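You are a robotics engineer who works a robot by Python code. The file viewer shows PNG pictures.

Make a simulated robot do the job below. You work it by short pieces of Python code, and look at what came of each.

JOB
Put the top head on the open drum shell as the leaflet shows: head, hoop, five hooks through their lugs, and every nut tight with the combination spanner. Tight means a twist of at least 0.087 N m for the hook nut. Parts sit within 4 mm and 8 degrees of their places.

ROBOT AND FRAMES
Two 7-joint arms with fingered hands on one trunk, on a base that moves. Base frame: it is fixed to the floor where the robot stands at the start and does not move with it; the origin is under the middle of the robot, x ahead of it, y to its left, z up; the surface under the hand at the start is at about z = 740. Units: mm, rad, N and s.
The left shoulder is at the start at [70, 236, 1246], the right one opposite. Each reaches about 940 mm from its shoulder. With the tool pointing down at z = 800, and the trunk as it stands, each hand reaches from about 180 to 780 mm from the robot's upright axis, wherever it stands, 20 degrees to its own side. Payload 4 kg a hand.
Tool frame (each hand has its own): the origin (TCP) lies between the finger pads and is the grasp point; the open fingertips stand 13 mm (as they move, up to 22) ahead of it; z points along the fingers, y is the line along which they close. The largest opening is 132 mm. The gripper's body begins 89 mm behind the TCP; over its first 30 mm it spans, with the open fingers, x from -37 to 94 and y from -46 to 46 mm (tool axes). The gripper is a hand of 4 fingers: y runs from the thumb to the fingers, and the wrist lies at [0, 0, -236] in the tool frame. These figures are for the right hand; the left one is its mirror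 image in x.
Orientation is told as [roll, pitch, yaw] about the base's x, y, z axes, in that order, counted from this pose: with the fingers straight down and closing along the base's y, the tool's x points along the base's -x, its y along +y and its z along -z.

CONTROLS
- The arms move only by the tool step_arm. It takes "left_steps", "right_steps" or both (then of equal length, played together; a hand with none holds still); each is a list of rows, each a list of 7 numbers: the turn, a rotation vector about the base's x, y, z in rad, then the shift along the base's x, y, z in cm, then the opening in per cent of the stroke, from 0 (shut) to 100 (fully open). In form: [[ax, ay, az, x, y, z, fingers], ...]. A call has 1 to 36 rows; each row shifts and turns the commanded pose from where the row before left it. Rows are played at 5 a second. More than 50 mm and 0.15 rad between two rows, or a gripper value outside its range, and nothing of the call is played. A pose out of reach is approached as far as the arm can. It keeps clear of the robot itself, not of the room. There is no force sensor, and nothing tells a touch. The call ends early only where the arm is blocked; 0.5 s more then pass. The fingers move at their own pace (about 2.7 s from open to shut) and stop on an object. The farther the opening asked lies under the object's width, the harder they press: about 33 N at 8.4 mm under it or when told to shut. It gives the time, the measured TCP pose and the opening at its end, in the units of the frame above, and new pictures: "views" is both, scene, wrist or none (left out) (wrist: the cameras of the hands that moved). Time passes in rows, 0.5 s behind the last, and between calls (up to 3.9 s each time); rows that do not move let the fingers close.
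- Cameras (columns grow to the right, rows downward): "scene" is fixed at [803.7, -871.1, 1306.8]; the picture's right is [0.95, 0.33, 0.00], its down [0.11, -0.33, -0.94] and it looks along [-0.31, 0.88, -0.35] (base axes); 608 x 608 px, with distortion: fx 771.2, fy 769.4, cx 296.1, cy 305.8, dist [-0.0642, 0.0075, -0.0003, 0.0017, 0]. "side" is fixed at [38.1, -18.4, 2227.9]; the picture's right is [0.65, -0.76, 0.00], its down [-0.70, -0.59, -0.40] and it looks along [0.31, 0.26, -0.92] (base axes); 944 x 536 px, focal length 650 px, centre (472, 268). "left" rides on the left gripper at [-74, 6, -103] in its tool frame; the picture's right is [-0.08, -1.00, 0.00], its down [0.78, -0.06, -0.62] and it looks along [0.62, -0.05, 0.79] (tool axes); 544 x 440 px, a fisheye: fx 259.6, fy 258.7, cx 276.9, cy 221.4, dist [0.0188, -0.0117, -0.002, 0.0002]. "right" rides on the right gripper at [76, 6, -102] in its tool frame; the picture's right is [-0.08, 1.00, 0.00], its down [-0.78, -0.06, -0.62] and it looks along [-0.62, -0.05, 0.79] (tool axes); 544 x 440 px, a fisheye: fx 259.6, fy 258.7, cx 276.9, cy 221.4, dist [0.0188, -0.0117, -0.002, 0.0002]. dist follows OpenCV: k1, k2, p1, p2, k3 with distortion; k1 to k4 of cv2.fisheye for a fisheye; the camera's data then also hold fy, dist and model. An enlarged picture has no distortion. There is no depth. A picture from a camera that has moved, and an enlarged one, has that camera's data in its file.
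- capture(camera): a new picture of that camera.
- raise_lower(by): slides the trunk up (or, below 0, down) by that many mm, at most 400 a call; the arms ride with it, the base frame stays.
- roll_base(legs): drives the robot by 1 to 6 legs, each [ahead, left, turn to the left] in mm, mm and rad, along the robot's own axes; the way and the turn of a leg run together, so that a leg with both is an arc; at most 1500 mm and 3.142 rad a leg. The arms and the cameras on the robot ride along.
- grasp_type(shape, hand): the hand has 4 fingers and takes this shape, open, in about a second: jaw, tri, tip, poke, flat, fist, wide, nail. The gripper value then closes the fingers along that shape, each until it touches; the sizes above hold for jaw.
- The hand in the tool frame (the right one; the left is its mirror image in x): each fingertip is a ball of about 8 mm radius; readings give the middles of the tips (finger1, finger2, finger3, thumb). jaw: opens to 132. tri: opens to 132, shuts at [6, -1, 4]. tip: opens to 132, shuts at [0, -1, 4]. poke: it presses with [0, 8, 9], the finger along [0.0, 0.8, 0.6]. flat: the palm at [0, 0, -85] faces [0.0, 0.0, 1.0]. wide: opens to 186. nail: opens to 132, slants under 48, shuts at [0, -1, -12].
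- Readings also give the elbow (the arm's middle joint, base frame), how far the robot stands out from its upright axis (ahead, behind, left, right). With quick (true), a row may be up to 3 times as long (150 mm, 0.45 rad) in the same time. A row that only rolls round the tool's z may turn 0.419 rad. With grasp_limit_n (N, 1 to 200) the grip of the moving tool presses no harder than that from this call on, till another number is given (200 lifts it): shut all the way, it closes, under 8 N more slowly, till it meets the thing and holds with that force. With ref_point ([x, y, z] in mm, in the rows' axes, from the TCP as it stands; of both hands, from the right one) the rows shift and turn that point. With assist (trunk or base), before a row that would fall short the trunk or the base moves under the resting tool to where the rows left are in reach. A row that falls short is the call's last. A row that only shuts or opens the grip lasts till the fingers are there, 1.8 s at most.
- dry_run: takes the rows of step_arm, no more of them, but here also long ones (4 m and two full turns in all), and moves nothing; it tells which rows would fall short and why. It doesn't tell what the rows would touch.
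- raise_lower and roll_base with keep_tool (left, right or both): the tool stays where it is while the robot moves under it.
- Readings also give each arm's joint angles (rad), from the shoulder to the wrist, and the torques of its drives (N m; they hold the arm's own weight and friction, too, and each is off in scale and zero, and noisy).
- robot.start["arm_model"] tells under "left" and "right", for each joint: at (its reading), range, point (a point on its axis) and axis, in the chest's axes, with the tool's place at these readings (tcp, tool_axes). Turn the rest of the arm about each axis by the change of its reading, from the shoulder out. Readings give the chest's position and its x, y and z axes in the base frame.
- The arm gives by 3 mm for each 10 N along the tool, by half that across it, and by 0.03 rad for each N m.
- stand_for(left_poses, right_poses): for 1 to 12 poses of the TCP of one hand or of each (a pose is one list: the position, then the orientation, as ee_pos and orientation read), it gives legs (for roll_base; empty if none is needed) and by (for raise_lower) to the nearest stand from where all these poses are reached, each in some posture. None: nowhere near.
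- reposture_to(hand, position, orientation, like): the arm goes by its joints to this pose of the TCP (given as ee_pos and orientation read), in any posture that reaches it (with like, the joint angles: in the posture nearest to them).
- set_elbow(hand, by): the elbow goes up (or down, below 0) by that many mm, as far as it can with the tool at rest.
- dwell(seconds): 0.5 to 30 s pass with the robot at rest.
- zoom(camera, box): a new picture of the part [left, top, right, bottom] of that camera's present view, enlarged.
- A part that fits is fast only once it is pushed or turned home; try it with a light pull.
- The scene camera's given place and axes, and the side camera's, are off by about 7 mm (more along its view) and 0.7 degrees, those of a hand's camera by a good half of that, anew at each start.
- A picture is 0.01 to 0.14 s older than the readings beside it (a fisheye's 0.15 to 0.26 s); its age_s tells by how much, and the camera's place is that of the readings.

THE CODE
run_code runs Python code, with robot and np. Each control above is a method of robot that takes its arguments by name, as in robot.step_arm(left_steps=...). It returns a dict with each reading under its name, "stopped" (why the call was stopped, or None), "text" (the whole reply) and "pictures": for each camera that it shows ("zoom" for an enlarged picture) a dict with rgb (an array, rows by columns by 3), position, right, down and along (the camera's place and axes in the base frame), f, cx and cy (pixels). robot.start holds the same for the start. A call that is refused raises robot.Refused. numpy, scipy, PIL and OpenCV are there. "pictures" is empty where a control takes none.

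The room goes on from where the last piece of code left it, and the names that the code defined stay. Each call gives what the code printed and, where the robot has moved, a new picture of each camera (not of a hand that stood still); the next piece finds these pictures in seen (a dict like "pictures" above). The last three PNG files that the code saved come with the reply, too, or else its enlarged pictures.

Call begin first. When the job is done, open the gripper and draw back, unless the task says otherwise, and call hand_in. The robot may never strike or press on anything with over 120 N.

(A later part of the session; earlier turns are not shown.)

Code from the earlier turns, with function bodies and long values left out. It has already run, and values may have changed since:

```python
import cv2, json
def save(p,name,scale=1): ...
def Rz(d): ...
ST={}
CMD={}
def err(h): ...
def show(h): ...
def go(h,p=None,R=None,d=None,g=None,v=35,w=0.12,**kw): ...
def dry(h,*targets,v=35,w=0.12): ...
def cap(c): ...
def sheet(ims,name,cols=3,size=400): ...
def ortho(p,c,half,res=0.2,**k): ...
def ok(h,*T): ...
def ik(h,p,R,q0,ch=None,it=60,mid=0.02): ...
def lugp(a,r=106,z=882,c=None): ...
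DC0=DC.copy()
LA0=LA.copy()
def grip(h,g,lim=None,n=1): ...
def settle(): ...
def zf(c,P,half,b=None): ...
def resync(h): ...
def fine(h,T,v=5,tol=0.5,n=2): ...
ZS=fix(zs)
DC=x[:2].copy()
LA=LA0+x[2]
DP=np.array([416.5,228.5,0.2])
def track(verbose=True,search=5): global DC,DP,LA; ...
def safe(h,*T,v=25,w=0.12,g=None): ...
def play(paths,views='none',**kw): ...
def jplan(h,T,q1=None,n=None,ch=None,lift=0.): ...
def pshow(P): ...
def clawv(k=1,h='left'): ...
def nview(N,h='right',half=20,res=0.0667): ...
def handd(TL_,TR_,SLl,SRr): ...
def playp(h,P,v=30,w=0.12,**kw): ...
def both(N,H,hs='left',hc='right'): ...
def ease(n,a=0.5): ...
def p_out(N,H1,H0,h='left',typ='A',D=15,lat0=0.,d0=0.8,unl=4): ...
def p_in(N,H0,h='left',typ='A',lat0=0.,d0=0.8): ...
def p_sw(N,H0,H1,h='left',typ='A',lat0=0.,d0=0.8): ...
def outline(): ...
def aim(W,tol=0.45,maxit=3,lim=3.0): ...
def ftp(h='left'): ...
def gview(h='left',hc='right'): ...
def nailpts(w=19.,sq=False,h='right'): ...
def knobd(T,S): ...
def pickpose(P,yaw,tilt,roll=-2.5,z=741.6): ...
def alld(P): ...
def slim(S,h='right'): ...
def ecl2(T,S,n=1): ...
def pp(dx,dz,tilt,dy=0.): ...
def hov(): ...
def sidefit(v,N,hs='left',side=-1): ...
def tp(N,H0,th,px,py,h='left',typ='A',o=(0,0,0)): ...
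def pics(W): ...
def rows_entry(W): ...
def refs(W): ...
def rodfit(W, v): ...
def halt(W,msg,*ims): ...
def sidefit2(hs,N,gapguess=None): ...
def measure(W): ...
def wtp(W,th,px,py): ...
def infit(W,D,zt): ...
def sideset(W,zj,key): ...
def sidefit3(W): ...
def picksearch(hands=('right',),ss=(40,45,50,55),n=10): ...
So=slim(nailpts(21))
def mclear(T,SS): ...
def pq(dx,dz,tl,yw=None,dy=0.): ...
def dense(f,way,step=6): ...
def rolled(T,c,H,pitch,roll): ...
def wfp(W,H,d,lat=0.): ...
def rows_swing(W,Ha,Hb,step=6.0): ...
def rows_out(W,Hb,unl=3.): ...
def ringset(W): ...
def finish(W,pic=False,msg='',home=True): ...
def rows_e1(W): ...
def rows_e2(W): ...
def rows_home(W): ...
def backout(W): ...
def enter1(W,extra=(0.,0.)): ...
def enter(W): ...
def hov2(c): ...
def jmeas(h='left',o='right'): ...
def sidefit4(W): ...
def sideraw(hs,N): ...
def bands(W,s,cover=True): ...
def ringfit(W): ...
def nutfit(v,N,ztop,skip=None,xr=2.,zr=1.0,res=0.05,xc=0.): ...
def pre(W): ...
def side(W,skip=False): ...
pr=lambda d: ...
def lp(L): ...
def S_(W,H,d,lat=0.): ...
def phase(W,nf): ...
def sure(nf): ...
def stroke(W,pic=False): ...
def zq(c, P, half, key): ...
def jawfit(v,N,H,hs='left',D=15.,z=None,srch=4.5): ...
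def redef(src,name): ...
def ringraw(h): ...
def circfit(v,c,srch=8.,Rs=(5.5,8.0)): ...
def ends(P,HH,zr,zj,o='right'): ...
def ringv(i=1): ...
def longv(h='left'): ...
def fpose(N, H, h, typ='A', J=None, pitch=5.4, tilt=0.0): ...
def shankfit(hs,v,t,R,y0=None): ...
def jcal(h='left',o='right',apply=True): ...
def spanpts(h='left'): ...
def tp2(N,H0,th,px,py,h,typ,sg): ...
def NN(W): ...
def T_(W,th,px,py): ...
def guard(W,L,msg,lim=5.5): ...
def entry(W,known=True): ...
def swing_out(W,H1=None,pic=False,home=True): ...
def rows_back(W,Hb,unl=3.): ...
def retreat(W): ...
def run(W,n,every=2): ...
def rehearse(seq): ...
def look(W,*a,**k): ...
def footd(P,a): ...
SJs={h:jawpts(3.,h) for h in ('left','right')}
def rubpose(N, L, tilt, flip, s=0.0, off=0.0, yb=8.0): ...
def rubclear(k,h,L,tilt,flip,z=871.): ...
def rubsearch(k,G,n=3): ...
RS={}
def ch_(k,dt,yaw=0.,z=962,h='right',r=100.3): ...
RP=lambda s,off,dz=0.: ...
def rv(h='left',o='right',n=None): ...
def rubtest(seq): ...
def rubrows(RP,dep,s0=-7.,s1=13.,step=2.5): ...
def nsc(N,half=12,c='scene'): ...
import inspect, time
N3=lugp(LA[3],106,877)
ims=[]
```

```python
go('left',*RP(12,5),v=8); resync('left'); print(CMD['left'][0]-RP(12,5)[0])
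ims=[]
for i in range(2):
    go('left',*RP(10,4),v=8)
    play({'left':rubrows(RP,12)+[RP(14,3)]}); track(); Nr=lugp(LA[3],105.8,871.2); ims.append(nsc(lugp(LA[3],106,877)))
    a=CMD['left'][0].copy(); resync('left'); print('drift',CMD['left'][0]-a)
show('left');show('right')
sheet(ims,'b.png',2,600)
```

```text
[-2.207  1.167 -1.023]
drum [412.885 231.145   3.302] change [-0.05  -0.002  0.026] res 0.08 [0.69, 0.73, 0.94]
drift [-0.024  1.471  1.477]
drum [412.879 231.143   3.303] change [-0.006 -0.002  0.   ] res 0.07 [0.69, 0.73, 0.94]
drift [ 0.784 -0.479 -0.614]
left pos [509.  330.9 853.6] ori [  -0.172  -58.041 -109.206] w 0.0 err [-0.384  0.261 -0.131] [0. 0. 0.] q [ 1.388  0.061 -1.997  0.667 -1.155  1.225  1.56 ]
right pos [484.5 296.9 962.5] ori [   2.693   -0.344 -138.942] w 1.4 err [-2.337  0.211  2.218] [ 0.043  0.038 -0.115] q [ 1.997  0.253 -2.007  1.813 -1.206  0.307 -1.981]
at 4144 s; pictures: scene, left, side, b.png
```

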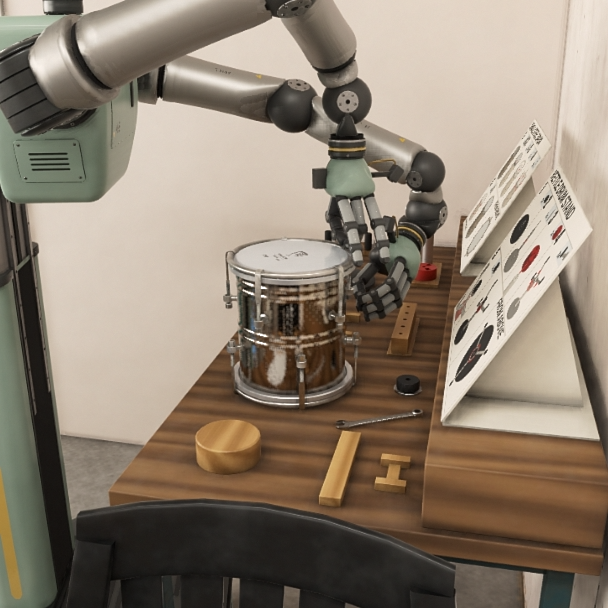

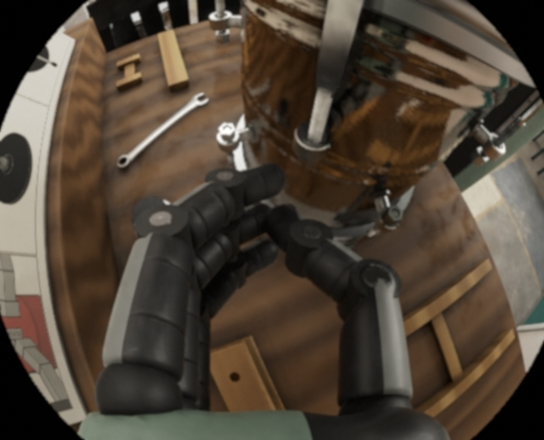

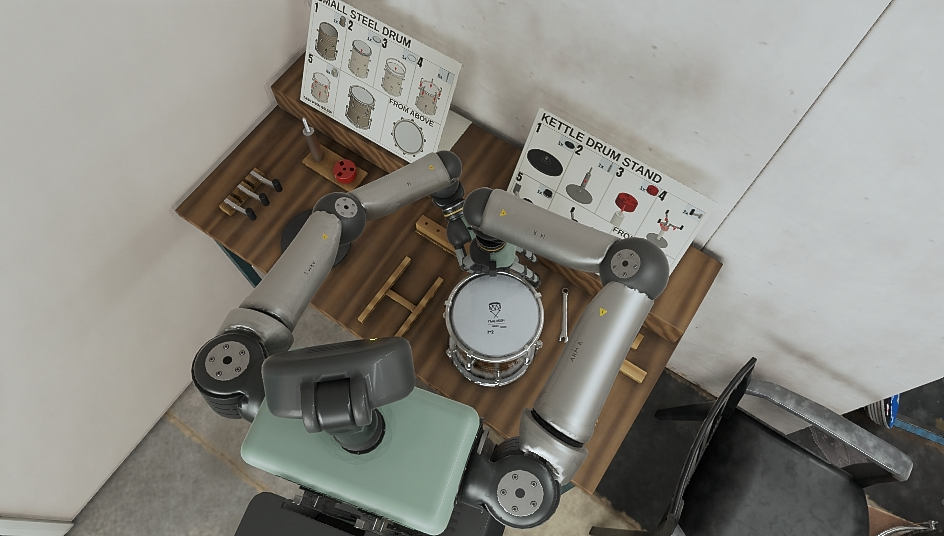

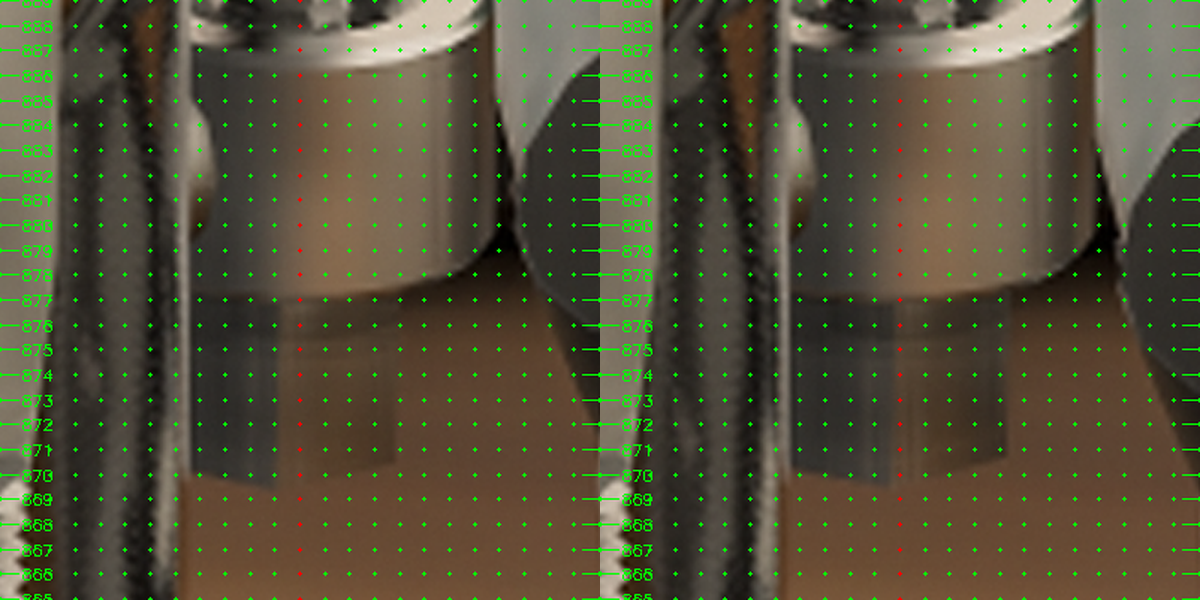

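```python
go('left',*RP(25,8),v=10); go('left',*RP(70,10,10),v=25)
go('right',d=[0,0,0.5],v=3); grip('right',15,7); settle(); resync('right'); a=clawv(3,'right')
go('right',d=[0,0,25],v=10); b=clawv(3,'right'); track()
sheet([a,b,nsc(lugp(LA[3],106,877)),zf('side',[*DC,960],135)],'b.png',2,600)
for r in RS[4][:12]: print(r)
print([j['range'] for j in robot.start['arm_model']['right']['joints']] if 'joints' in robot.start['arm_model']['right'] else robot.start['arm_model']['right'])
```

```text
drum [412.235 232.463   4.185] change [-0.644  1.32   0.882] res 0.08 [0.63, 0.71, 0.94]
(np.float64(0.59), 'left', False, -30, 60, [-100.0, 400.0, 1240.0, -10.0], [0.8, 0.9, -1.2, 1.9, -0.6, 0.2, -0.8], [2.0, 0.2, -2.0, 1.8, -1.1, 0.3, 2.6])
(np.float64(0.58), 'left', False, -30, 45, [-200.0, 400.0, 1240.0, -10.0], [1.3, 0.7, -1.7, 1.6, -0.6, 0.3, -0.6], [2.0, 0.0, -2.1, 1.4, -1.1, 0.4, 2.3])
(np.float64(0.58), 'left', False, -30, 45, [-100.0, 400.0, 1240.0, -10.0], [1.0, 0.8, -1.3, 1.9, -0.9, -0.0, -0.6], [2.0, 0.2, -2.0, 1.8, -1.1, 0.3, 2.6])
(np.float64(0.58), 'left', False, -30, 60, [-200.0, 400.0, 1240.0, -10.0], [1.2, 0.8, -1.7, 1.5, -0.4, 0.5, -0.7], [2.0, 0.0, -2.1, 1.4, -1.1, 0.4, 2.3])
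(np.float64(0.58), 'left', False, -20, 45, [-200.0, 400.0, 1240.0, -10.0], [1.3, 0.8, -1.6, 1.7, -0.6, 0.1, -0.5], [2.0, 0.0, -2.1, 1.4, -1.1, 0.4, 2.3])
(np.float64(0.58), 'left', False, -20, 60, [-200.0, 400.0, 1240.0, -10.0], [0.9, 0.8, -1.3, 1.7, -0.6, 0.2, -0.7], [2.0, 0.0, -2.1, 1.4, -1.1, 0.4, 2.3])
(np.float64(0.54), 'left', False, -20, 60, [-100.0, 400.0, 1240.0, -10.0], [0.6, 0.9, -1.2, 2.0, -0.5, 0.0, -0.7], [2.0, 0.2, -2.0, 1.8, -1.1, 0.3, 2.6])
(np.float64(0.51), 'left', True, 20, 60, [-200.0, 400.0, 1240.0, -10.0], [0.1, 0.5, -0.5, 2.0, -0.4, -0.7, 2.2], [2.0, 0.0, -2.1, 1.4, -1.1, 0.4, 2.3])
(np.float64(0.48), 'left', True, 30, 60, [-200.0, 400.0, 1240.0, -10.0], [0.3, 0.7, -1.0, 2.0, 0.2, -0.8, 2.3], [2.0, 0.0, -2.1, 1.4, -1.1, 0.4, 2.3])
(np.float64(0.48), 'left', False, -20, 45, [-100.0, 400.0, 1240.0, -10.0], [0.8, 0.9, -1.2, 2.0, -0.8, -0.2, -0.5], [2.0, 0.2, -2.0, 1.8, -1.1, 0.3, 2.6])
(np.float64(0.47), 'left', True, 20, 60, [-200.0, 260.0, 1240.0, 15.0], [0.4, 0.4, -0.7, 1.8, -0.7, -0.4, 2.3], [2.0, 0.3, -2.1, 1.6, -1.1, 0.3, 2.7])
(np.float64(0.47), 'left', True, 30, 60, [-200.0, 260.0, 1240.0, 15.0], [0.3, 0.3, -0.6, 1.8, -0.6, -0.6, 2.2], [2.0, 0.3, -2.1, 1.6, -1.1, 0.3, 2.7])
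{'at': [1.99299, 0.07383, -1.82387, 1.33448, -1.46049, 0.45832, 1.2329], 'range': [[-1.15192, 2.96706], [-0.40143, 2.56563], [-2.56563, 2.56563], [0.03491, 2.51327], [-1.46608, 1.46608], [-2.00713, 2.00713], [-3.00197, 3.00197]], 'point': [[66.2, -164.3, 0.2], [66.2, -237.5, 0.1], [160.9, -245.3, 43.0], [387.1, -233.1, 136.8], [519.0, 15.8, 124.1], [552.1, 4.4, 53.9], [552.4, 4.5, -1.1]], 'axis': [[0.0, -1.0, -0.0016], [0.4126, 0.0015, -0.9109], [0.9084, -0.0744, 0.4114], [-0.3826, 0.2482, 0.8899], [0.8438, -0.2985, 0.446], [0.3319, 0.9433, 0.0034], [0.005, 0.0019, -1.0]], 'slides': [False, False, False, False, False, False, False], 'tcp': [553.3, 4.8, -182.5], 'tool_axes': [[-1.0, 0.0004, -0.005], [0.0004, 1.0, 0.0019], [0.005, 0.0019, -1.0]]}
at 4149 s; pictures: scene, right, left, side, b.png
```

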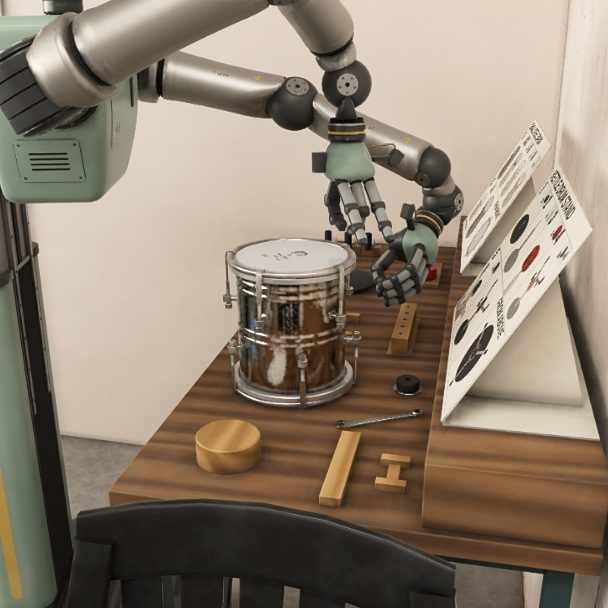

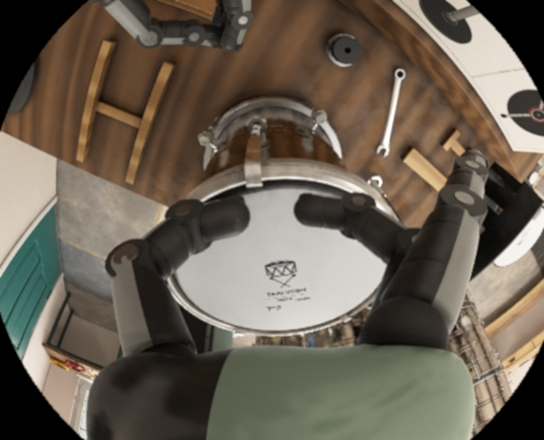

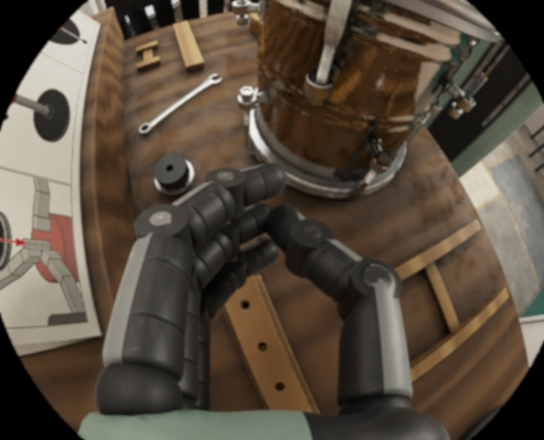

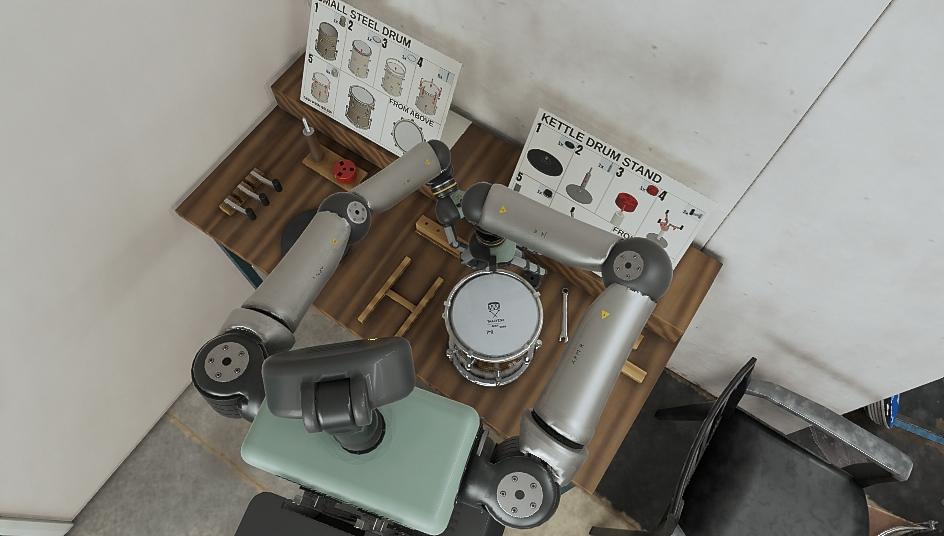

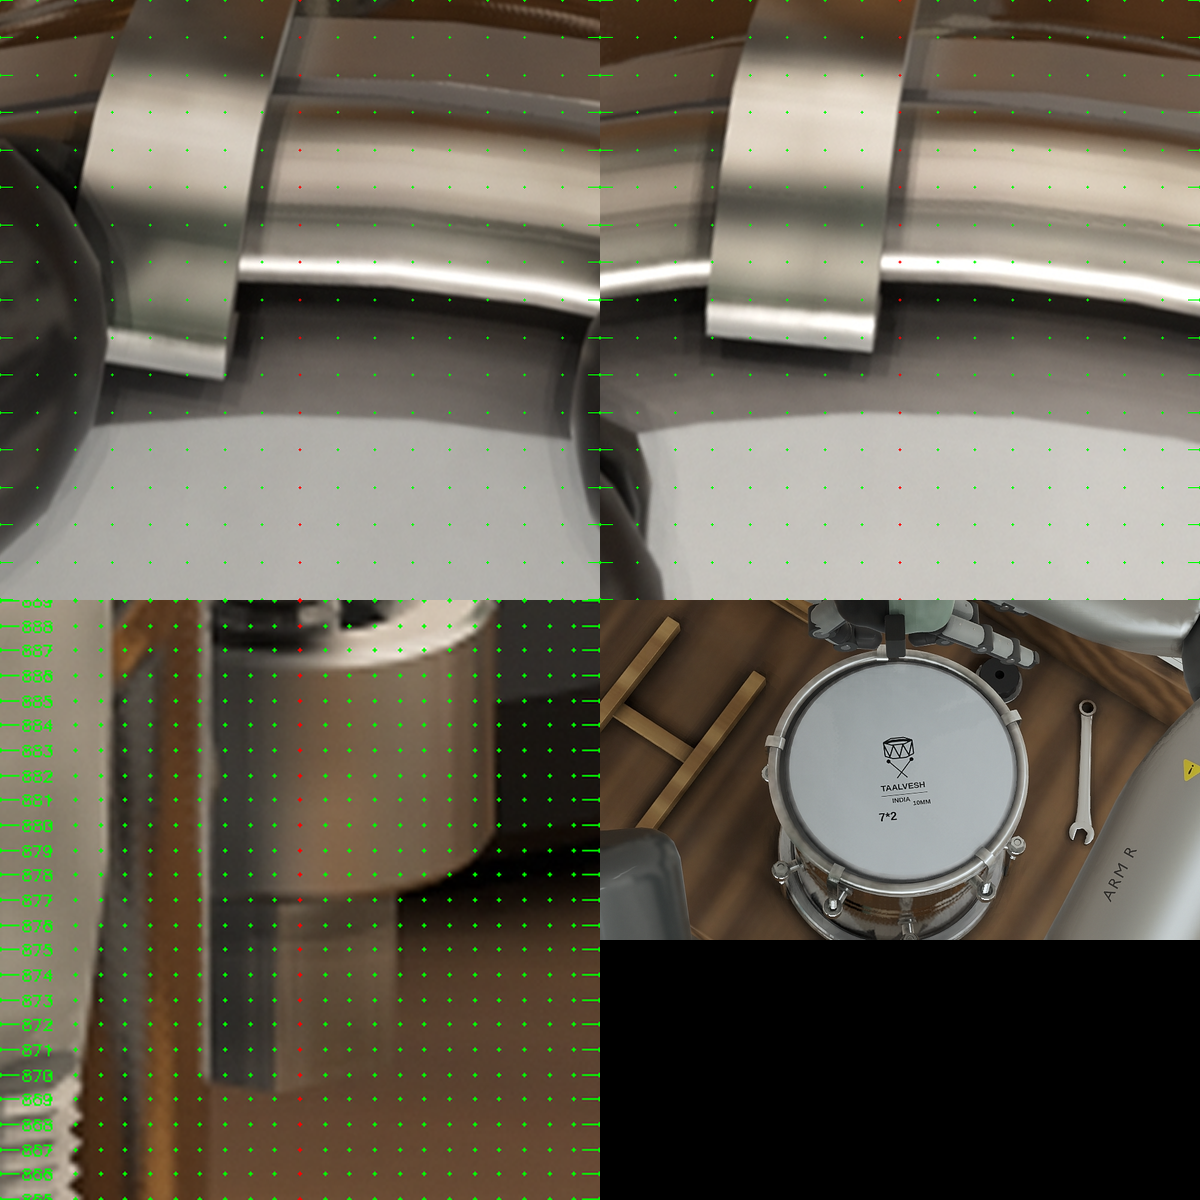

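```python
b=clawv(3,'right')
v=zf('side',[*DC,960],135)
o=ortho(v,np.array([*DC,965.]),125,0.25,ex=(0,-1,0),ey=(-1,0,0)).copy()
for k in range(5):
    for r in (90,110):
        p=lugp(LA[k],r,965)[:2]-DC; cv2.circle(o,(int(500-p[1]/0.25),int(500-p[0]/0.25)),3,(255,0,0),-1)
cv2.circle(o,(500,500),int(102/0.25),(0,255,0),1)
save(o,'a.png'); save(b,'b.png'); show('right')
```

```text
right pos [485. 298. 986.] ori [   2.693   -0.286 -138.885] w 20.9 err [-0.819  0.834 -0.183] [-0.005 -0.081 -0.057] q [ 2.039  0.26  -1.981  1.817 -1.236  0.353 -1.984]
at 4149 s; pictures: a.png, b.png
```

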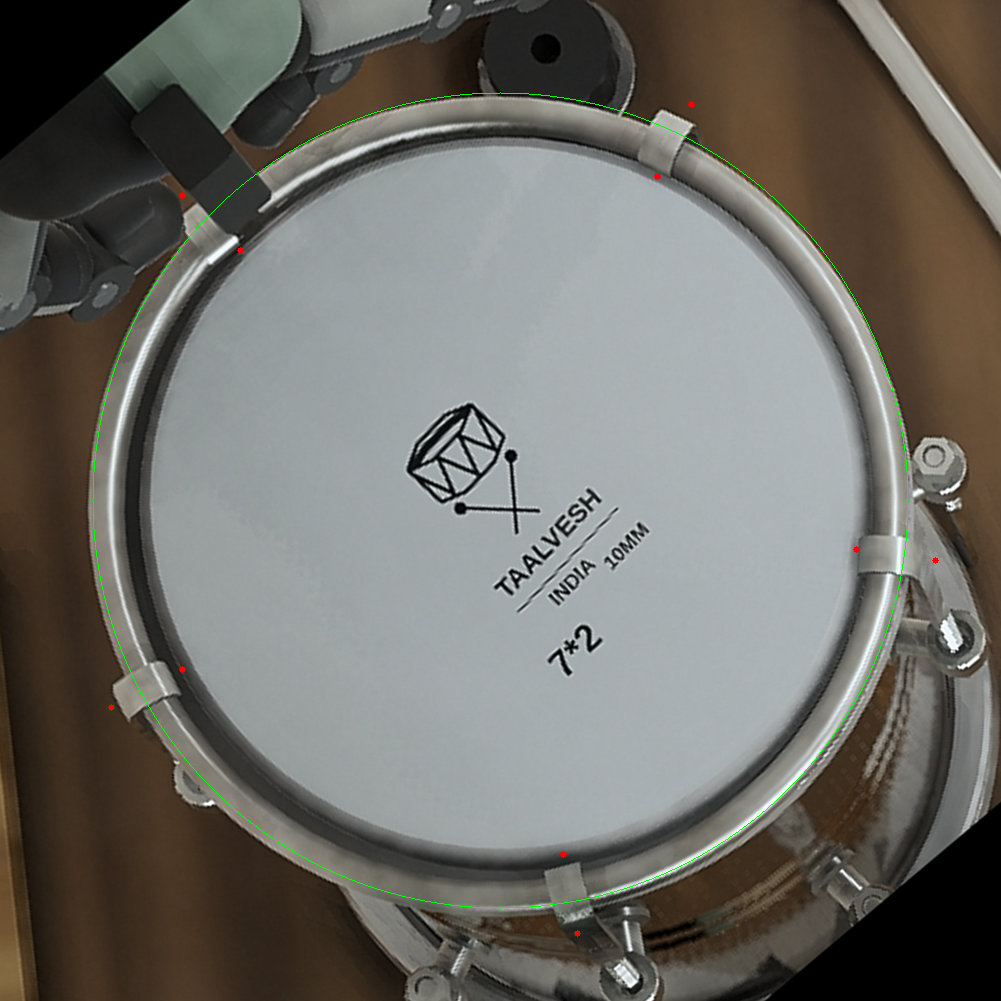

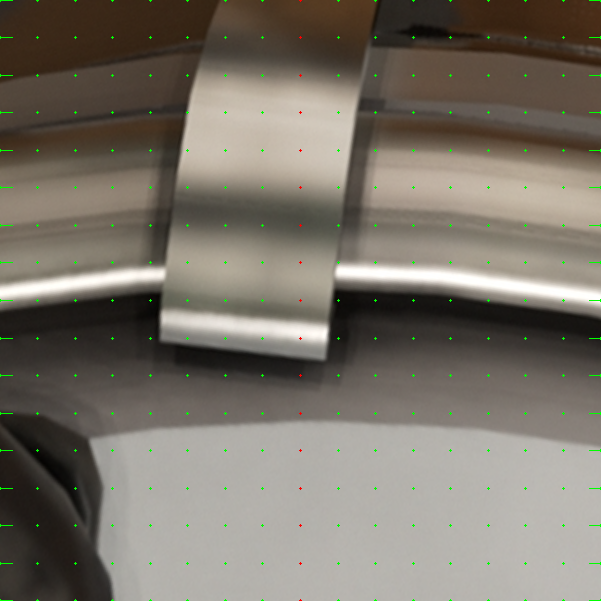

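```python
k=4; Nr=lugp(LA[4],105.8,867.5); Lr=LA[4]-28
RP=lambda s,off,dz=0.: rubpose(Nr+[0,0,dz],Lr,58,False,s,off,yb=4.5)
T=RP(-70,10,15)
q1,e,m=ik('left',*T,[1.1,.8,-1.6,1.7,-.8,.6,-1.1]); print(q1,e,m)
P=jplan('left',T,q1,lift=25); pshow(P)
print([mclear(x,[SJs['left']]) for x in P])
print([round(handd(x,CMD['right'],SJs['left'],So)) for x in P])
print(dry('left',*P))
Tc=ch_(4,0.3,-3,z=995)
print(dry('right',ch_(3,0,0,z=1010),(lugp(LA[3]+36,95,1010),Rz(36)@ch_(3,0,0)[1]),Tc,ch_(4,0.3,-3,z=961)))
print(ik('right',*ch_(4,0.3,-3,z=961),np.array(ST['right_joint angles'])+[0,0,0,0,0,0,-0.8]))
```

```text
[ 1.084  0.991 -1.497  1.795 -0.884  0.608 -1.114] 5.924415786869742e-13 0.5816180387758147
[512. 386. 851.] z [-0.28 -0.82 -0.5 ] x [ 0.34  0.4  -0.85] wrist [578. 579. 970.]
[490. 388. 842.] z [-0.28 -0.83 -0.48] x [ 0.51  0.29 -0.81] wrist [556. 585. 954.]
[469. 389. 835.] z [-0.28 -0.85 -0.45] x [ 0.66  0.18 -0.73] wrist [535. 589. 942.]
[450. 389. 832.] z [-0.27 -0.86 -0.44] x [ 0.79  0.06 -0.61] wrist [513. 591. 935.]
[433. 388. 831.] z [-0.25 -0.87 -0.42] x [ 0.9  -0.05 -0.44] wrist [493. 593. 931.]
[417. 387. 832.] z [-0.24 -0.88 -0.42] x [ 0.96 -0.14 -0.24] wrist [473. 595. 930.]
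[403. 387. 835.] z [-0.22 -0.88 -0.41] x [ 0.97 -0.23 -0.02] wrist [454. 596. 933.]
[391. 388. 839.] z [-0.19 -0.89 -0.42] x [ 0.93 -0.29  0.2 ] wrist [436. 598. 938.]
[380. 391. 844.] z [-0.16 -0.89 -0.43] x [ 0.84 -0.35  0.42] wrist [417. 600. 946.]
[370. 394. 850.] z [-0.12 -0.89 -0.45] x [ 0.68 -0.4   0.61] wrist [399. 603. 955.]
[361. 399. 855.] z [-0.09 -0.88 -0.47] x [ 0.49 -0.45  0.75] wrist [381. 606. 966.]
[352. 405. 861.] z [-0.04 -0.87 -0.5 ] x [ 0.25 -0.49  0.83] wrist [362. 610. 978.]
[343. 412. 866.] z [ 0.   -0.85 -0.53] x [ 0.   -0.53  0.85] wrist [343. 612. 991.]
[(46.5, 'block', 16), (43.7, 'block', 16), (35.7, 'low3', 63), (25.2, 'low3', 63), (23.4, 'low3', 47), (21.1, 'low3', 31), (18.3, 'low3', 31), (26.0, 'low3', 31), (39.7, 'low3', 31), (39.2, 'lug4', 31), (39.1, 'lug4', 31), (45.7, 'lug4', 31), (57.0, 'lug4', 31)]
[102, 106, 118, 117, 121, 126, 122, 122, 129, 140, 145, 150, 161]
every row is in reach
left fingertips at the last pose, as now bent (base frame): [[337.0, 420.0, 844.0], [334.0, 407.0, 862.0], [338.0, 395.0, 882.0], [346.0, 409.0, 864.0]]
every row is in reach
right fingertips at the last pose, as now bent (base frame): [[447.0, 386.0, 977.0], [381.0, 329.0, 972.0], [467.0, 344.0, 978.0], [347.0, 313.0, 971.0]]
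(array([ 2.184,  0.072, -2.07 ,  2.102, -0.91 ,  0.271, -2.815]), np.float64(5.647961612203404e-13), np.float64(0.1867515376083002))
at 4149 s; pictures: scene, side
```

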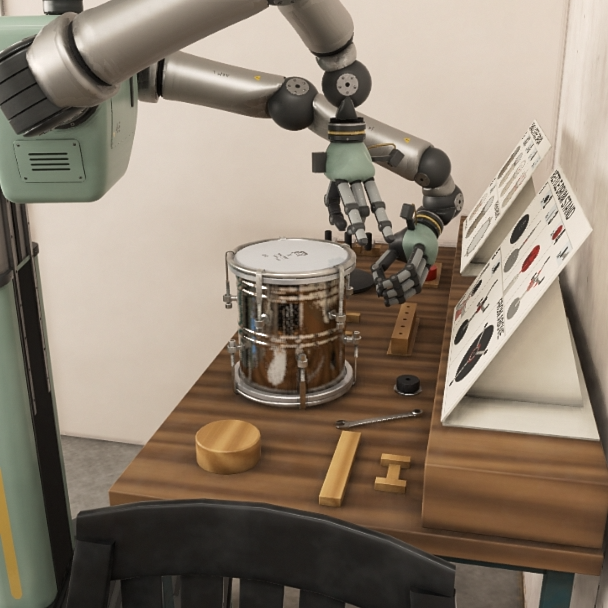

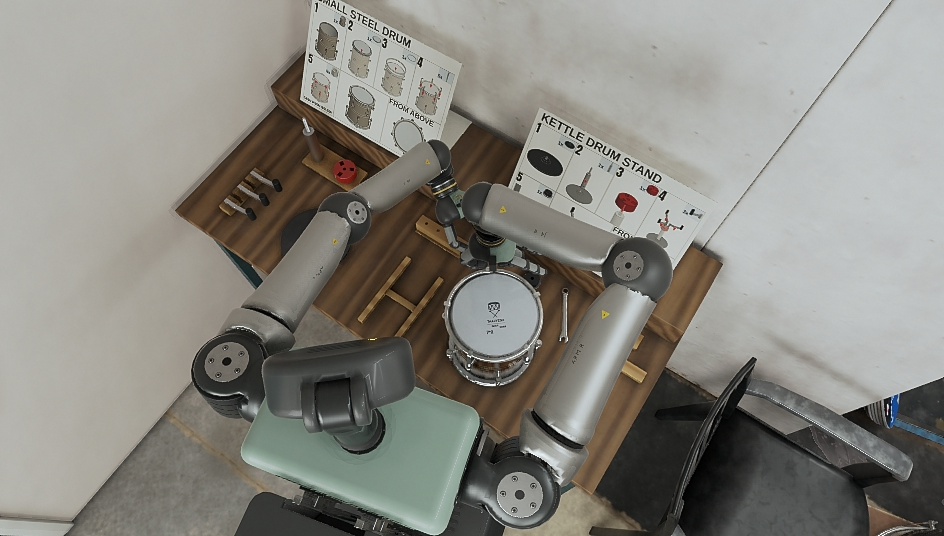

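```python
P=jplan('left',T,q1,lift=45); P=[(p+np.array([0,15,0])*np.sin(np.pi*(i+1)/len(P)),R) for i,(p,R) in enumerate(P)]
assert ok('left',*P); playp('left',P); resync('left')
safe('right',ch_(3,0,0,z=1010),(lugp(LA[3]+36,95,1010),Rz(36)@ch_(3,0,0)[1]),ch_(4,0.3,-3,z=990)); resync('right')
show('left');show('right'); track()
sheet([nview(lugp(LA[4],106,875),'left',14,0.0467)[1],nview(lugp(LA[3],106,875),'left',14,0.0467)[1],clawv(4,'right'),cap('left')],'b.png',2,600)
print(cap('left')['position'])
```

```text
left pos [341.3 412.6 866.3] ori [ 0.802 58.213 90.871] w 0.0 err [-0.338 -0.535  0.415] [-0.058  0.029 -0.106] q [ 1.581  0.944 -2.201  1.862 -0.396  0.703 -0.883]
right pos [365.6 323.4 989. ] ori [  3.094   0.    -64.515] w 20.9 err [-0.341 -0.506 -0.703] [0. 0. 0.] q [ 2.201  0.131 -1.967  2.114 -1.007  0.333 -2.834]
track failed [0.45, 0.68, 0.93]
[335.7 540.  857. ]
at 4162 s; pictures: scene, right, left, side, b.png
```

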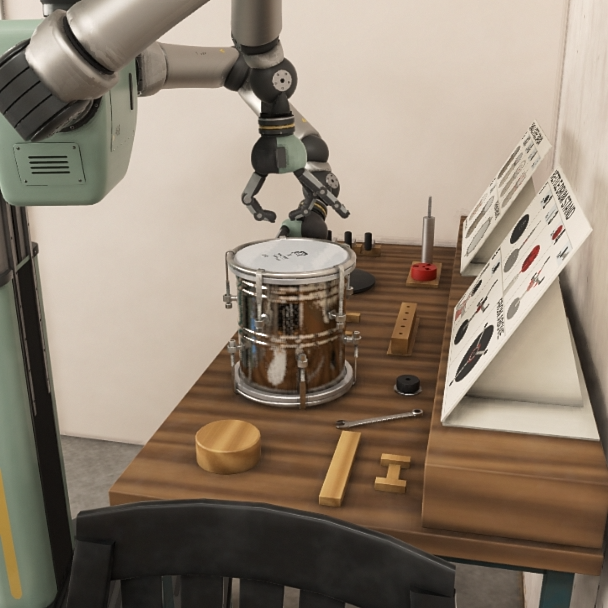

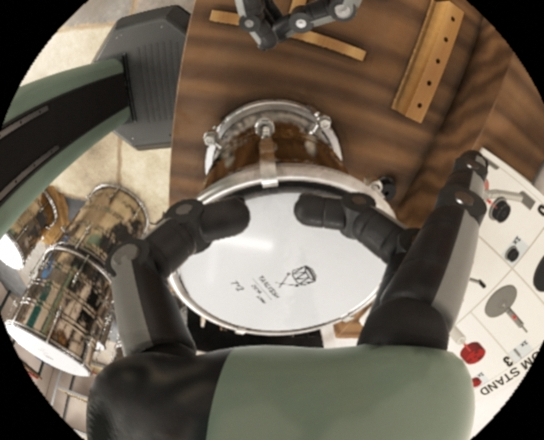

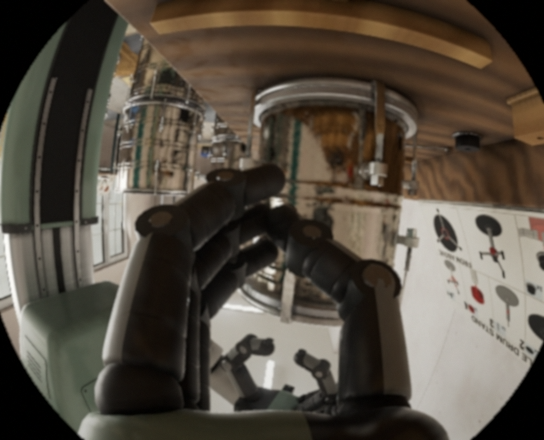

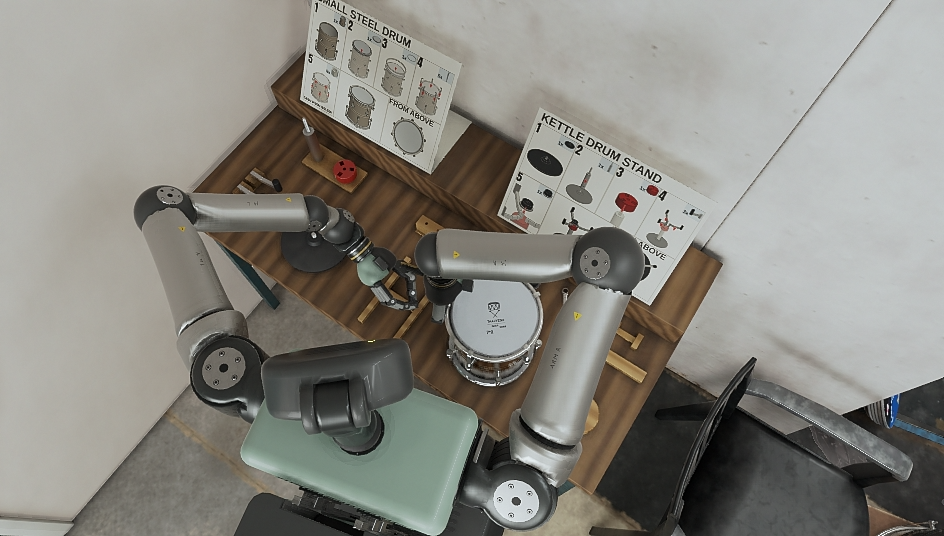

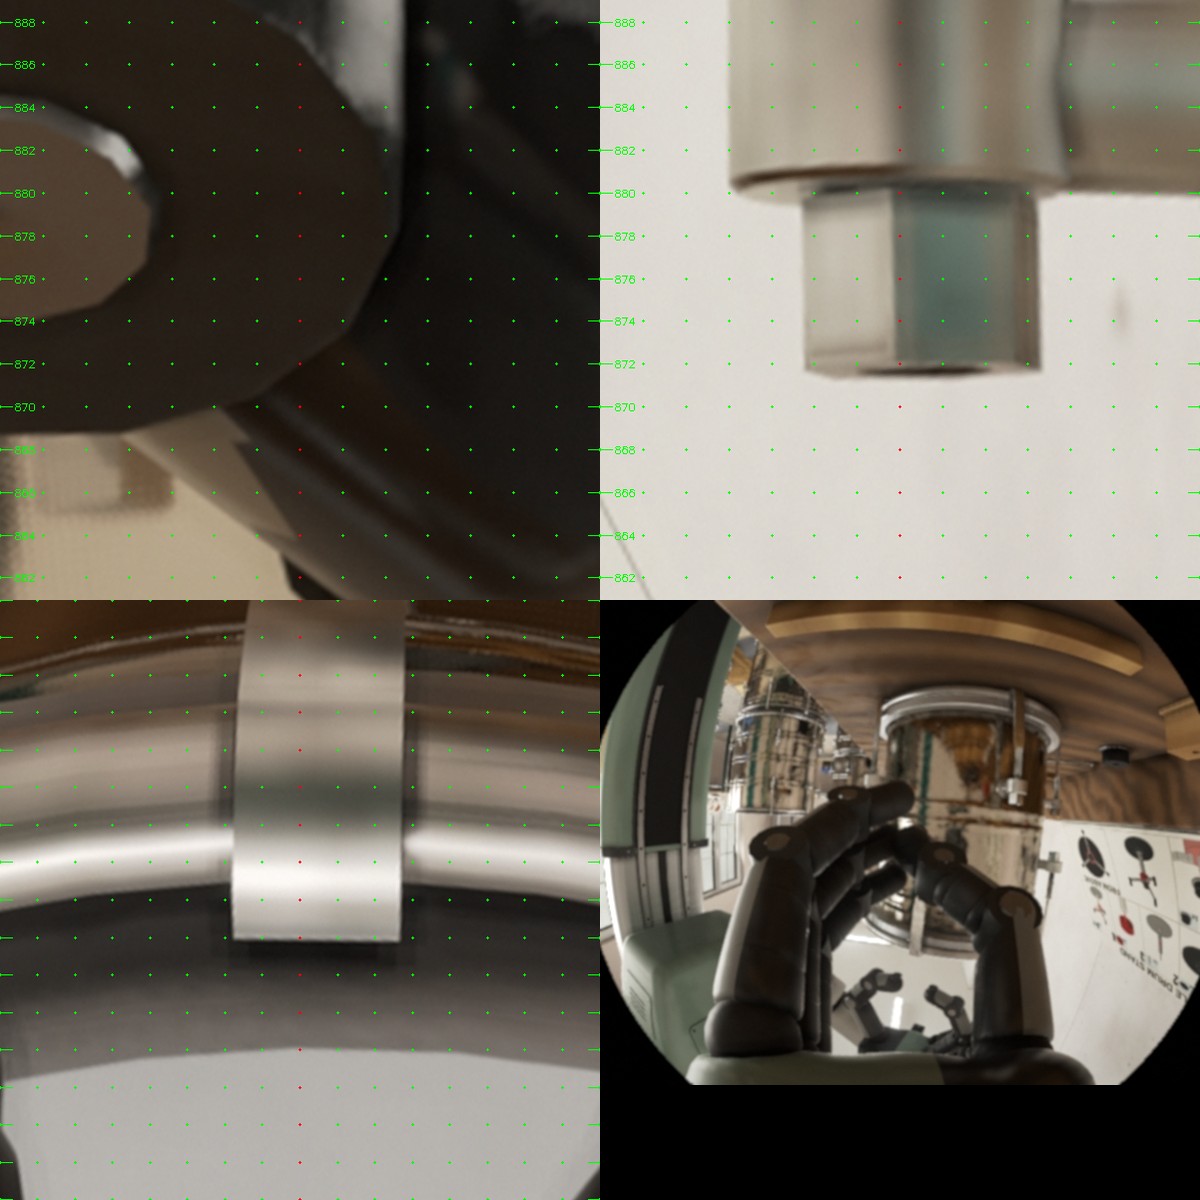

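```python
print(DP,LA0,DC0)
ROT0=0.
def rebase():
    global ZS,LA0,DC0,DP,ROT0
    ZS=zf('side',[*DC,850],135); ROT0+=DP[2]; LA0=LA.copy(); DC0=DC.copy(); DP=np.array([*DC,0.])
OLDREF=(ZS,LA0.copy(),DC0.copy())
rebase(); track()
go('left',d=[0,0,22.5]); 
a=nview(lugp(LA[3],106,877),'left',9,0.03)[1]
go('left',*RP(-60,25,26),v=20)
b=nview(lugp(LA[4],106,875),'left',14,0.0467)[1]
sheet([a,b,cap('left'),ZS],'b.png',2,600)
```

```text
[412.235 232.463   4.185] [185.949 257.949 329.949 401.949 473.949] [415.924 235.078]
drum [412.236 232.463  -0.   ] change [ 0.001  0.    -0.   ] res 0.0 [1.0, 1.0, 1.0]
at 4164 s; pictures: scene, left, side, b.png
```

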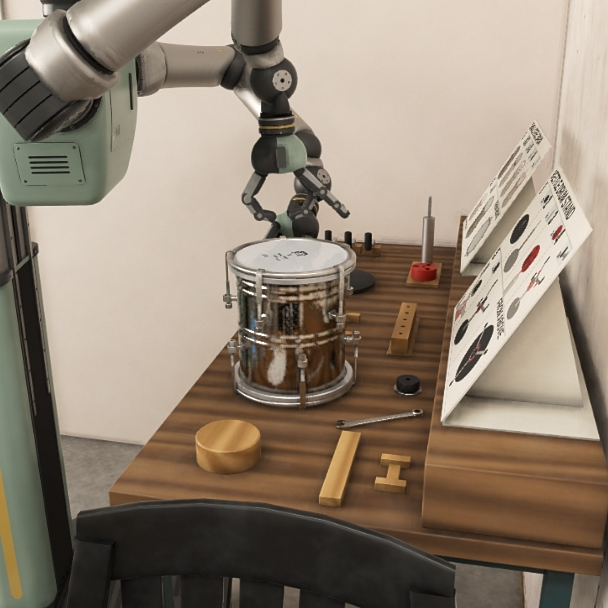

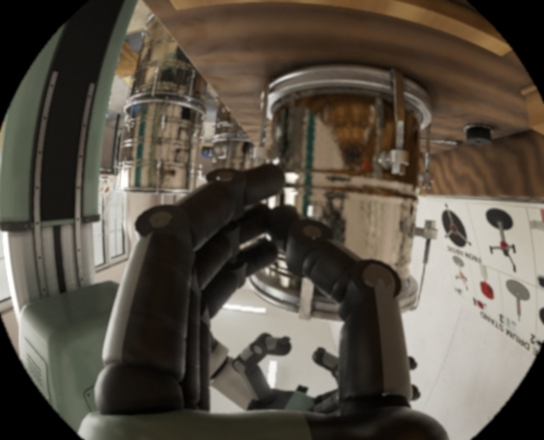

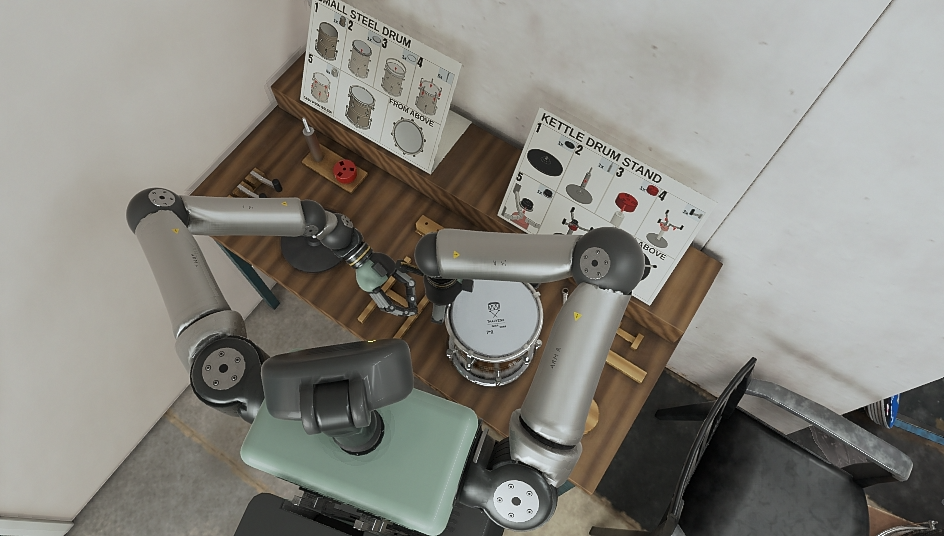

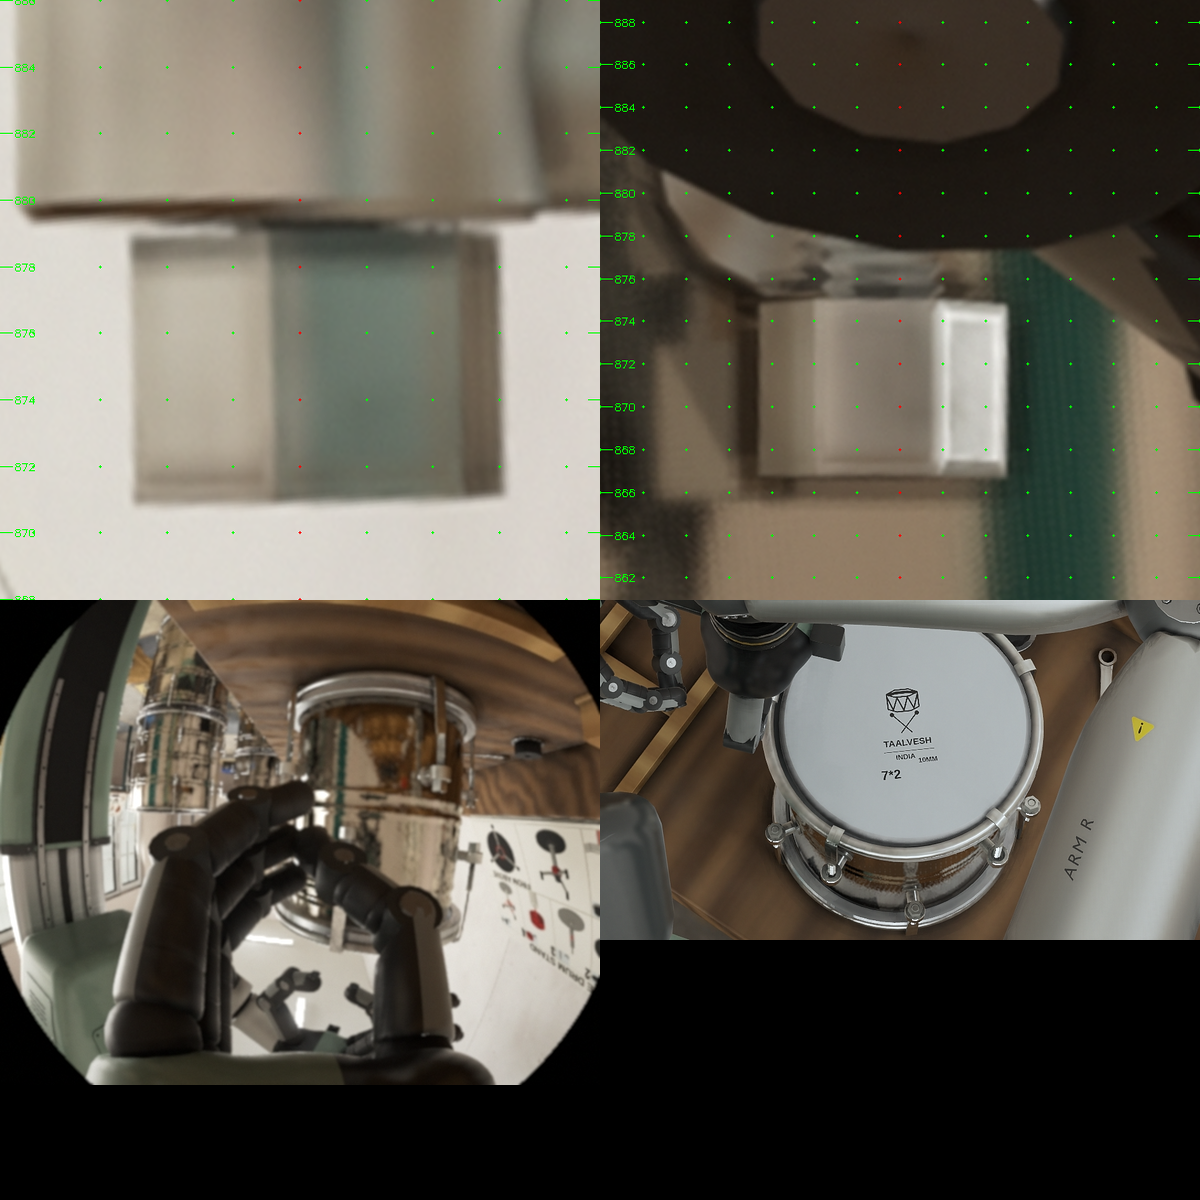

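```python
grip('right',14,7)
T=ch_(4,-0.8,-3,z=970); print(fine('right',T,v=12)); a=clawv(4,'right')
print(fine('right',ch_(4,-0.8,-3,z=962.3),v=5)); b=clawv(4,'right')
sheet([a,b],'b.png',2,600); show('right')
```

```text
[-0.89   0.493 -0.196]
[-0.204  0.055  0.141]
right pos [367.1 321.2 962.9] ori [  3.323   0.401 -64.687] w 18.1 err [ 0.226 -0.666  0.6  ] [ 0.501 -0.121  0.179] q [ 2.147  0.117 -2.005  2.115 -0.988  0.255 -2.833]
at 4172 s; pictures: scene, right, side, b.png
```

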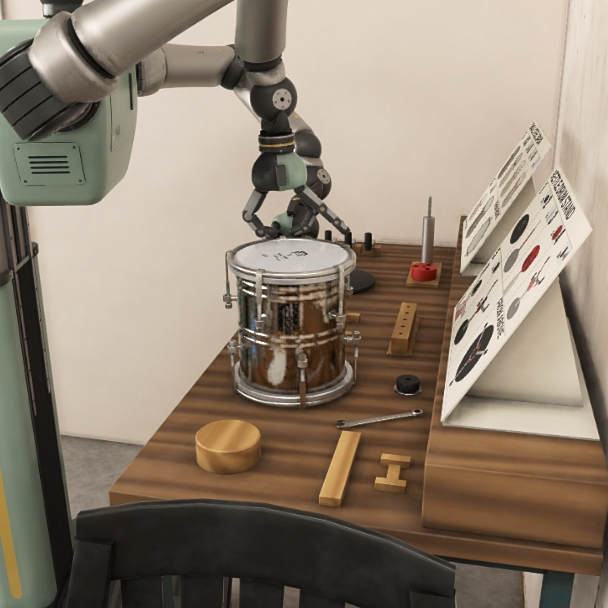

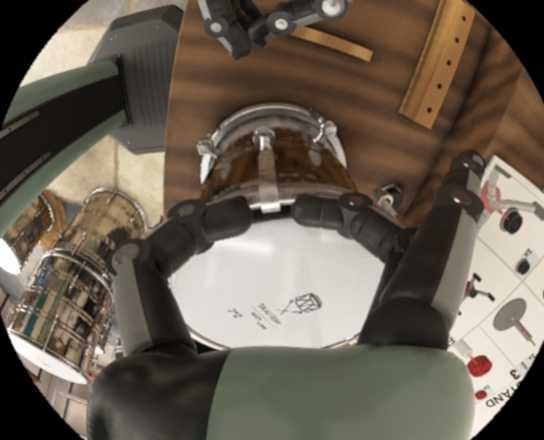

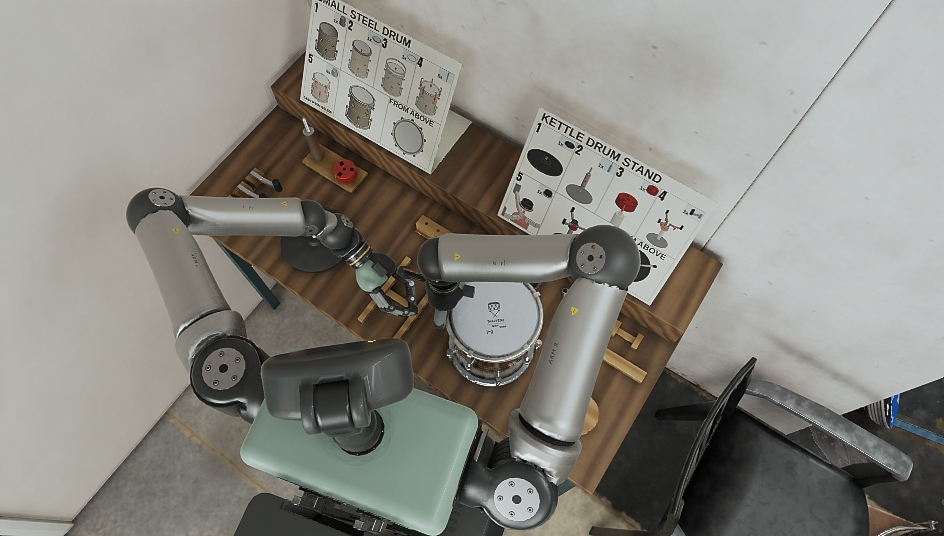

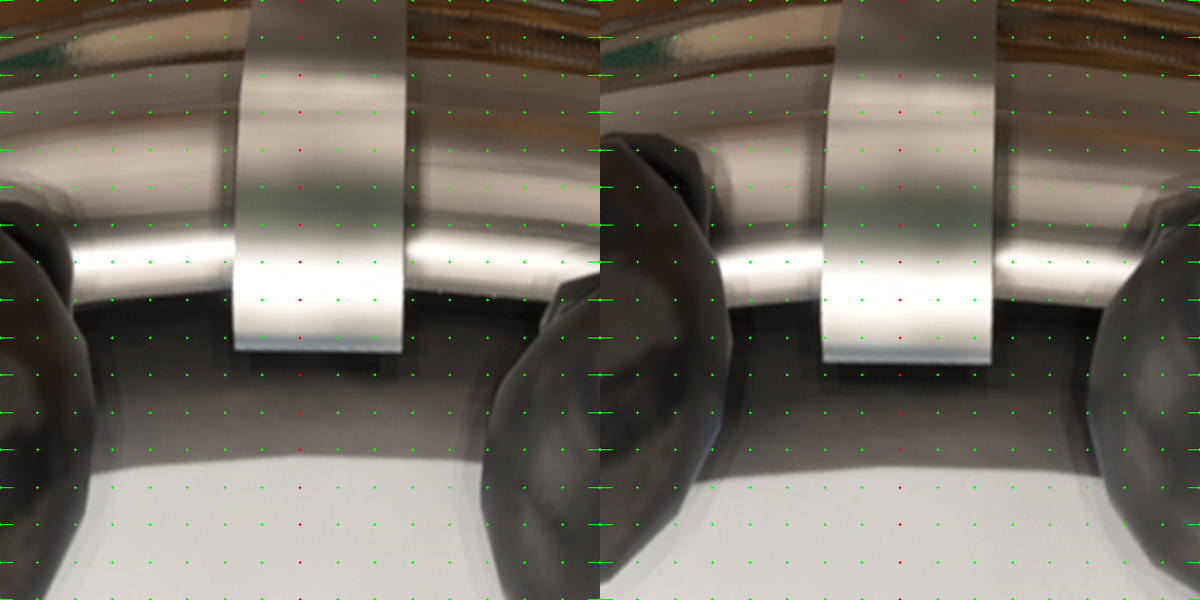

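```python
grip('right',0,7); settle(); a=clawv(4,'right'); show('right')
go('right',d=[0,0,-1.2],v=3); b=clawv(4,'right'); show('right'); track()
go('left',*RP(-25,8),v=15); resync('left'); go('left',*RP(-8,5),v=8); settle(); show('left')
N4=lugp(LA[4],106,872)
sheet([a,b,nview(N4,'left',20)[1],zf('right',N4,30)],'b.png',2,600)
```

```text
right pos [367.  321.1 962.9] ori [  3.323   0.401 -64.687] w 1.6 err [ 0.126 -0.766  0.6  ] [ 0.501 -0.121  0.179] q [ 2.147  0.117 -2.005  2.115 -0.988  0.255 -2.833]
right pos [367.4 321.5 962.8] ori [  2.922   0.229 -64.515] w 1.9 err [ 0.526 -0.366  1.7  ] [0.174 0.168 0.352] q [ 2.145  0.117 -2.007  2.108 -0.988  0.262 -2.843]
drum [412.235 232.468  -0.001] change [-0.001  0.005 -0.001] res 0.0 [0.99, 1.0, 1.0]
left pos [349.  350.1 850.4] ori [ 0.    58.098 90.184] w 0.0 err [ 0.609 -0.059 -0.244] [-0.098 -0.     0.05 ] q [ 1.478  0.841 -2.129  1.897 -0.34   0.555 -0.819]
at 4178 s; pictures: scene, right, left, side, b.png
```

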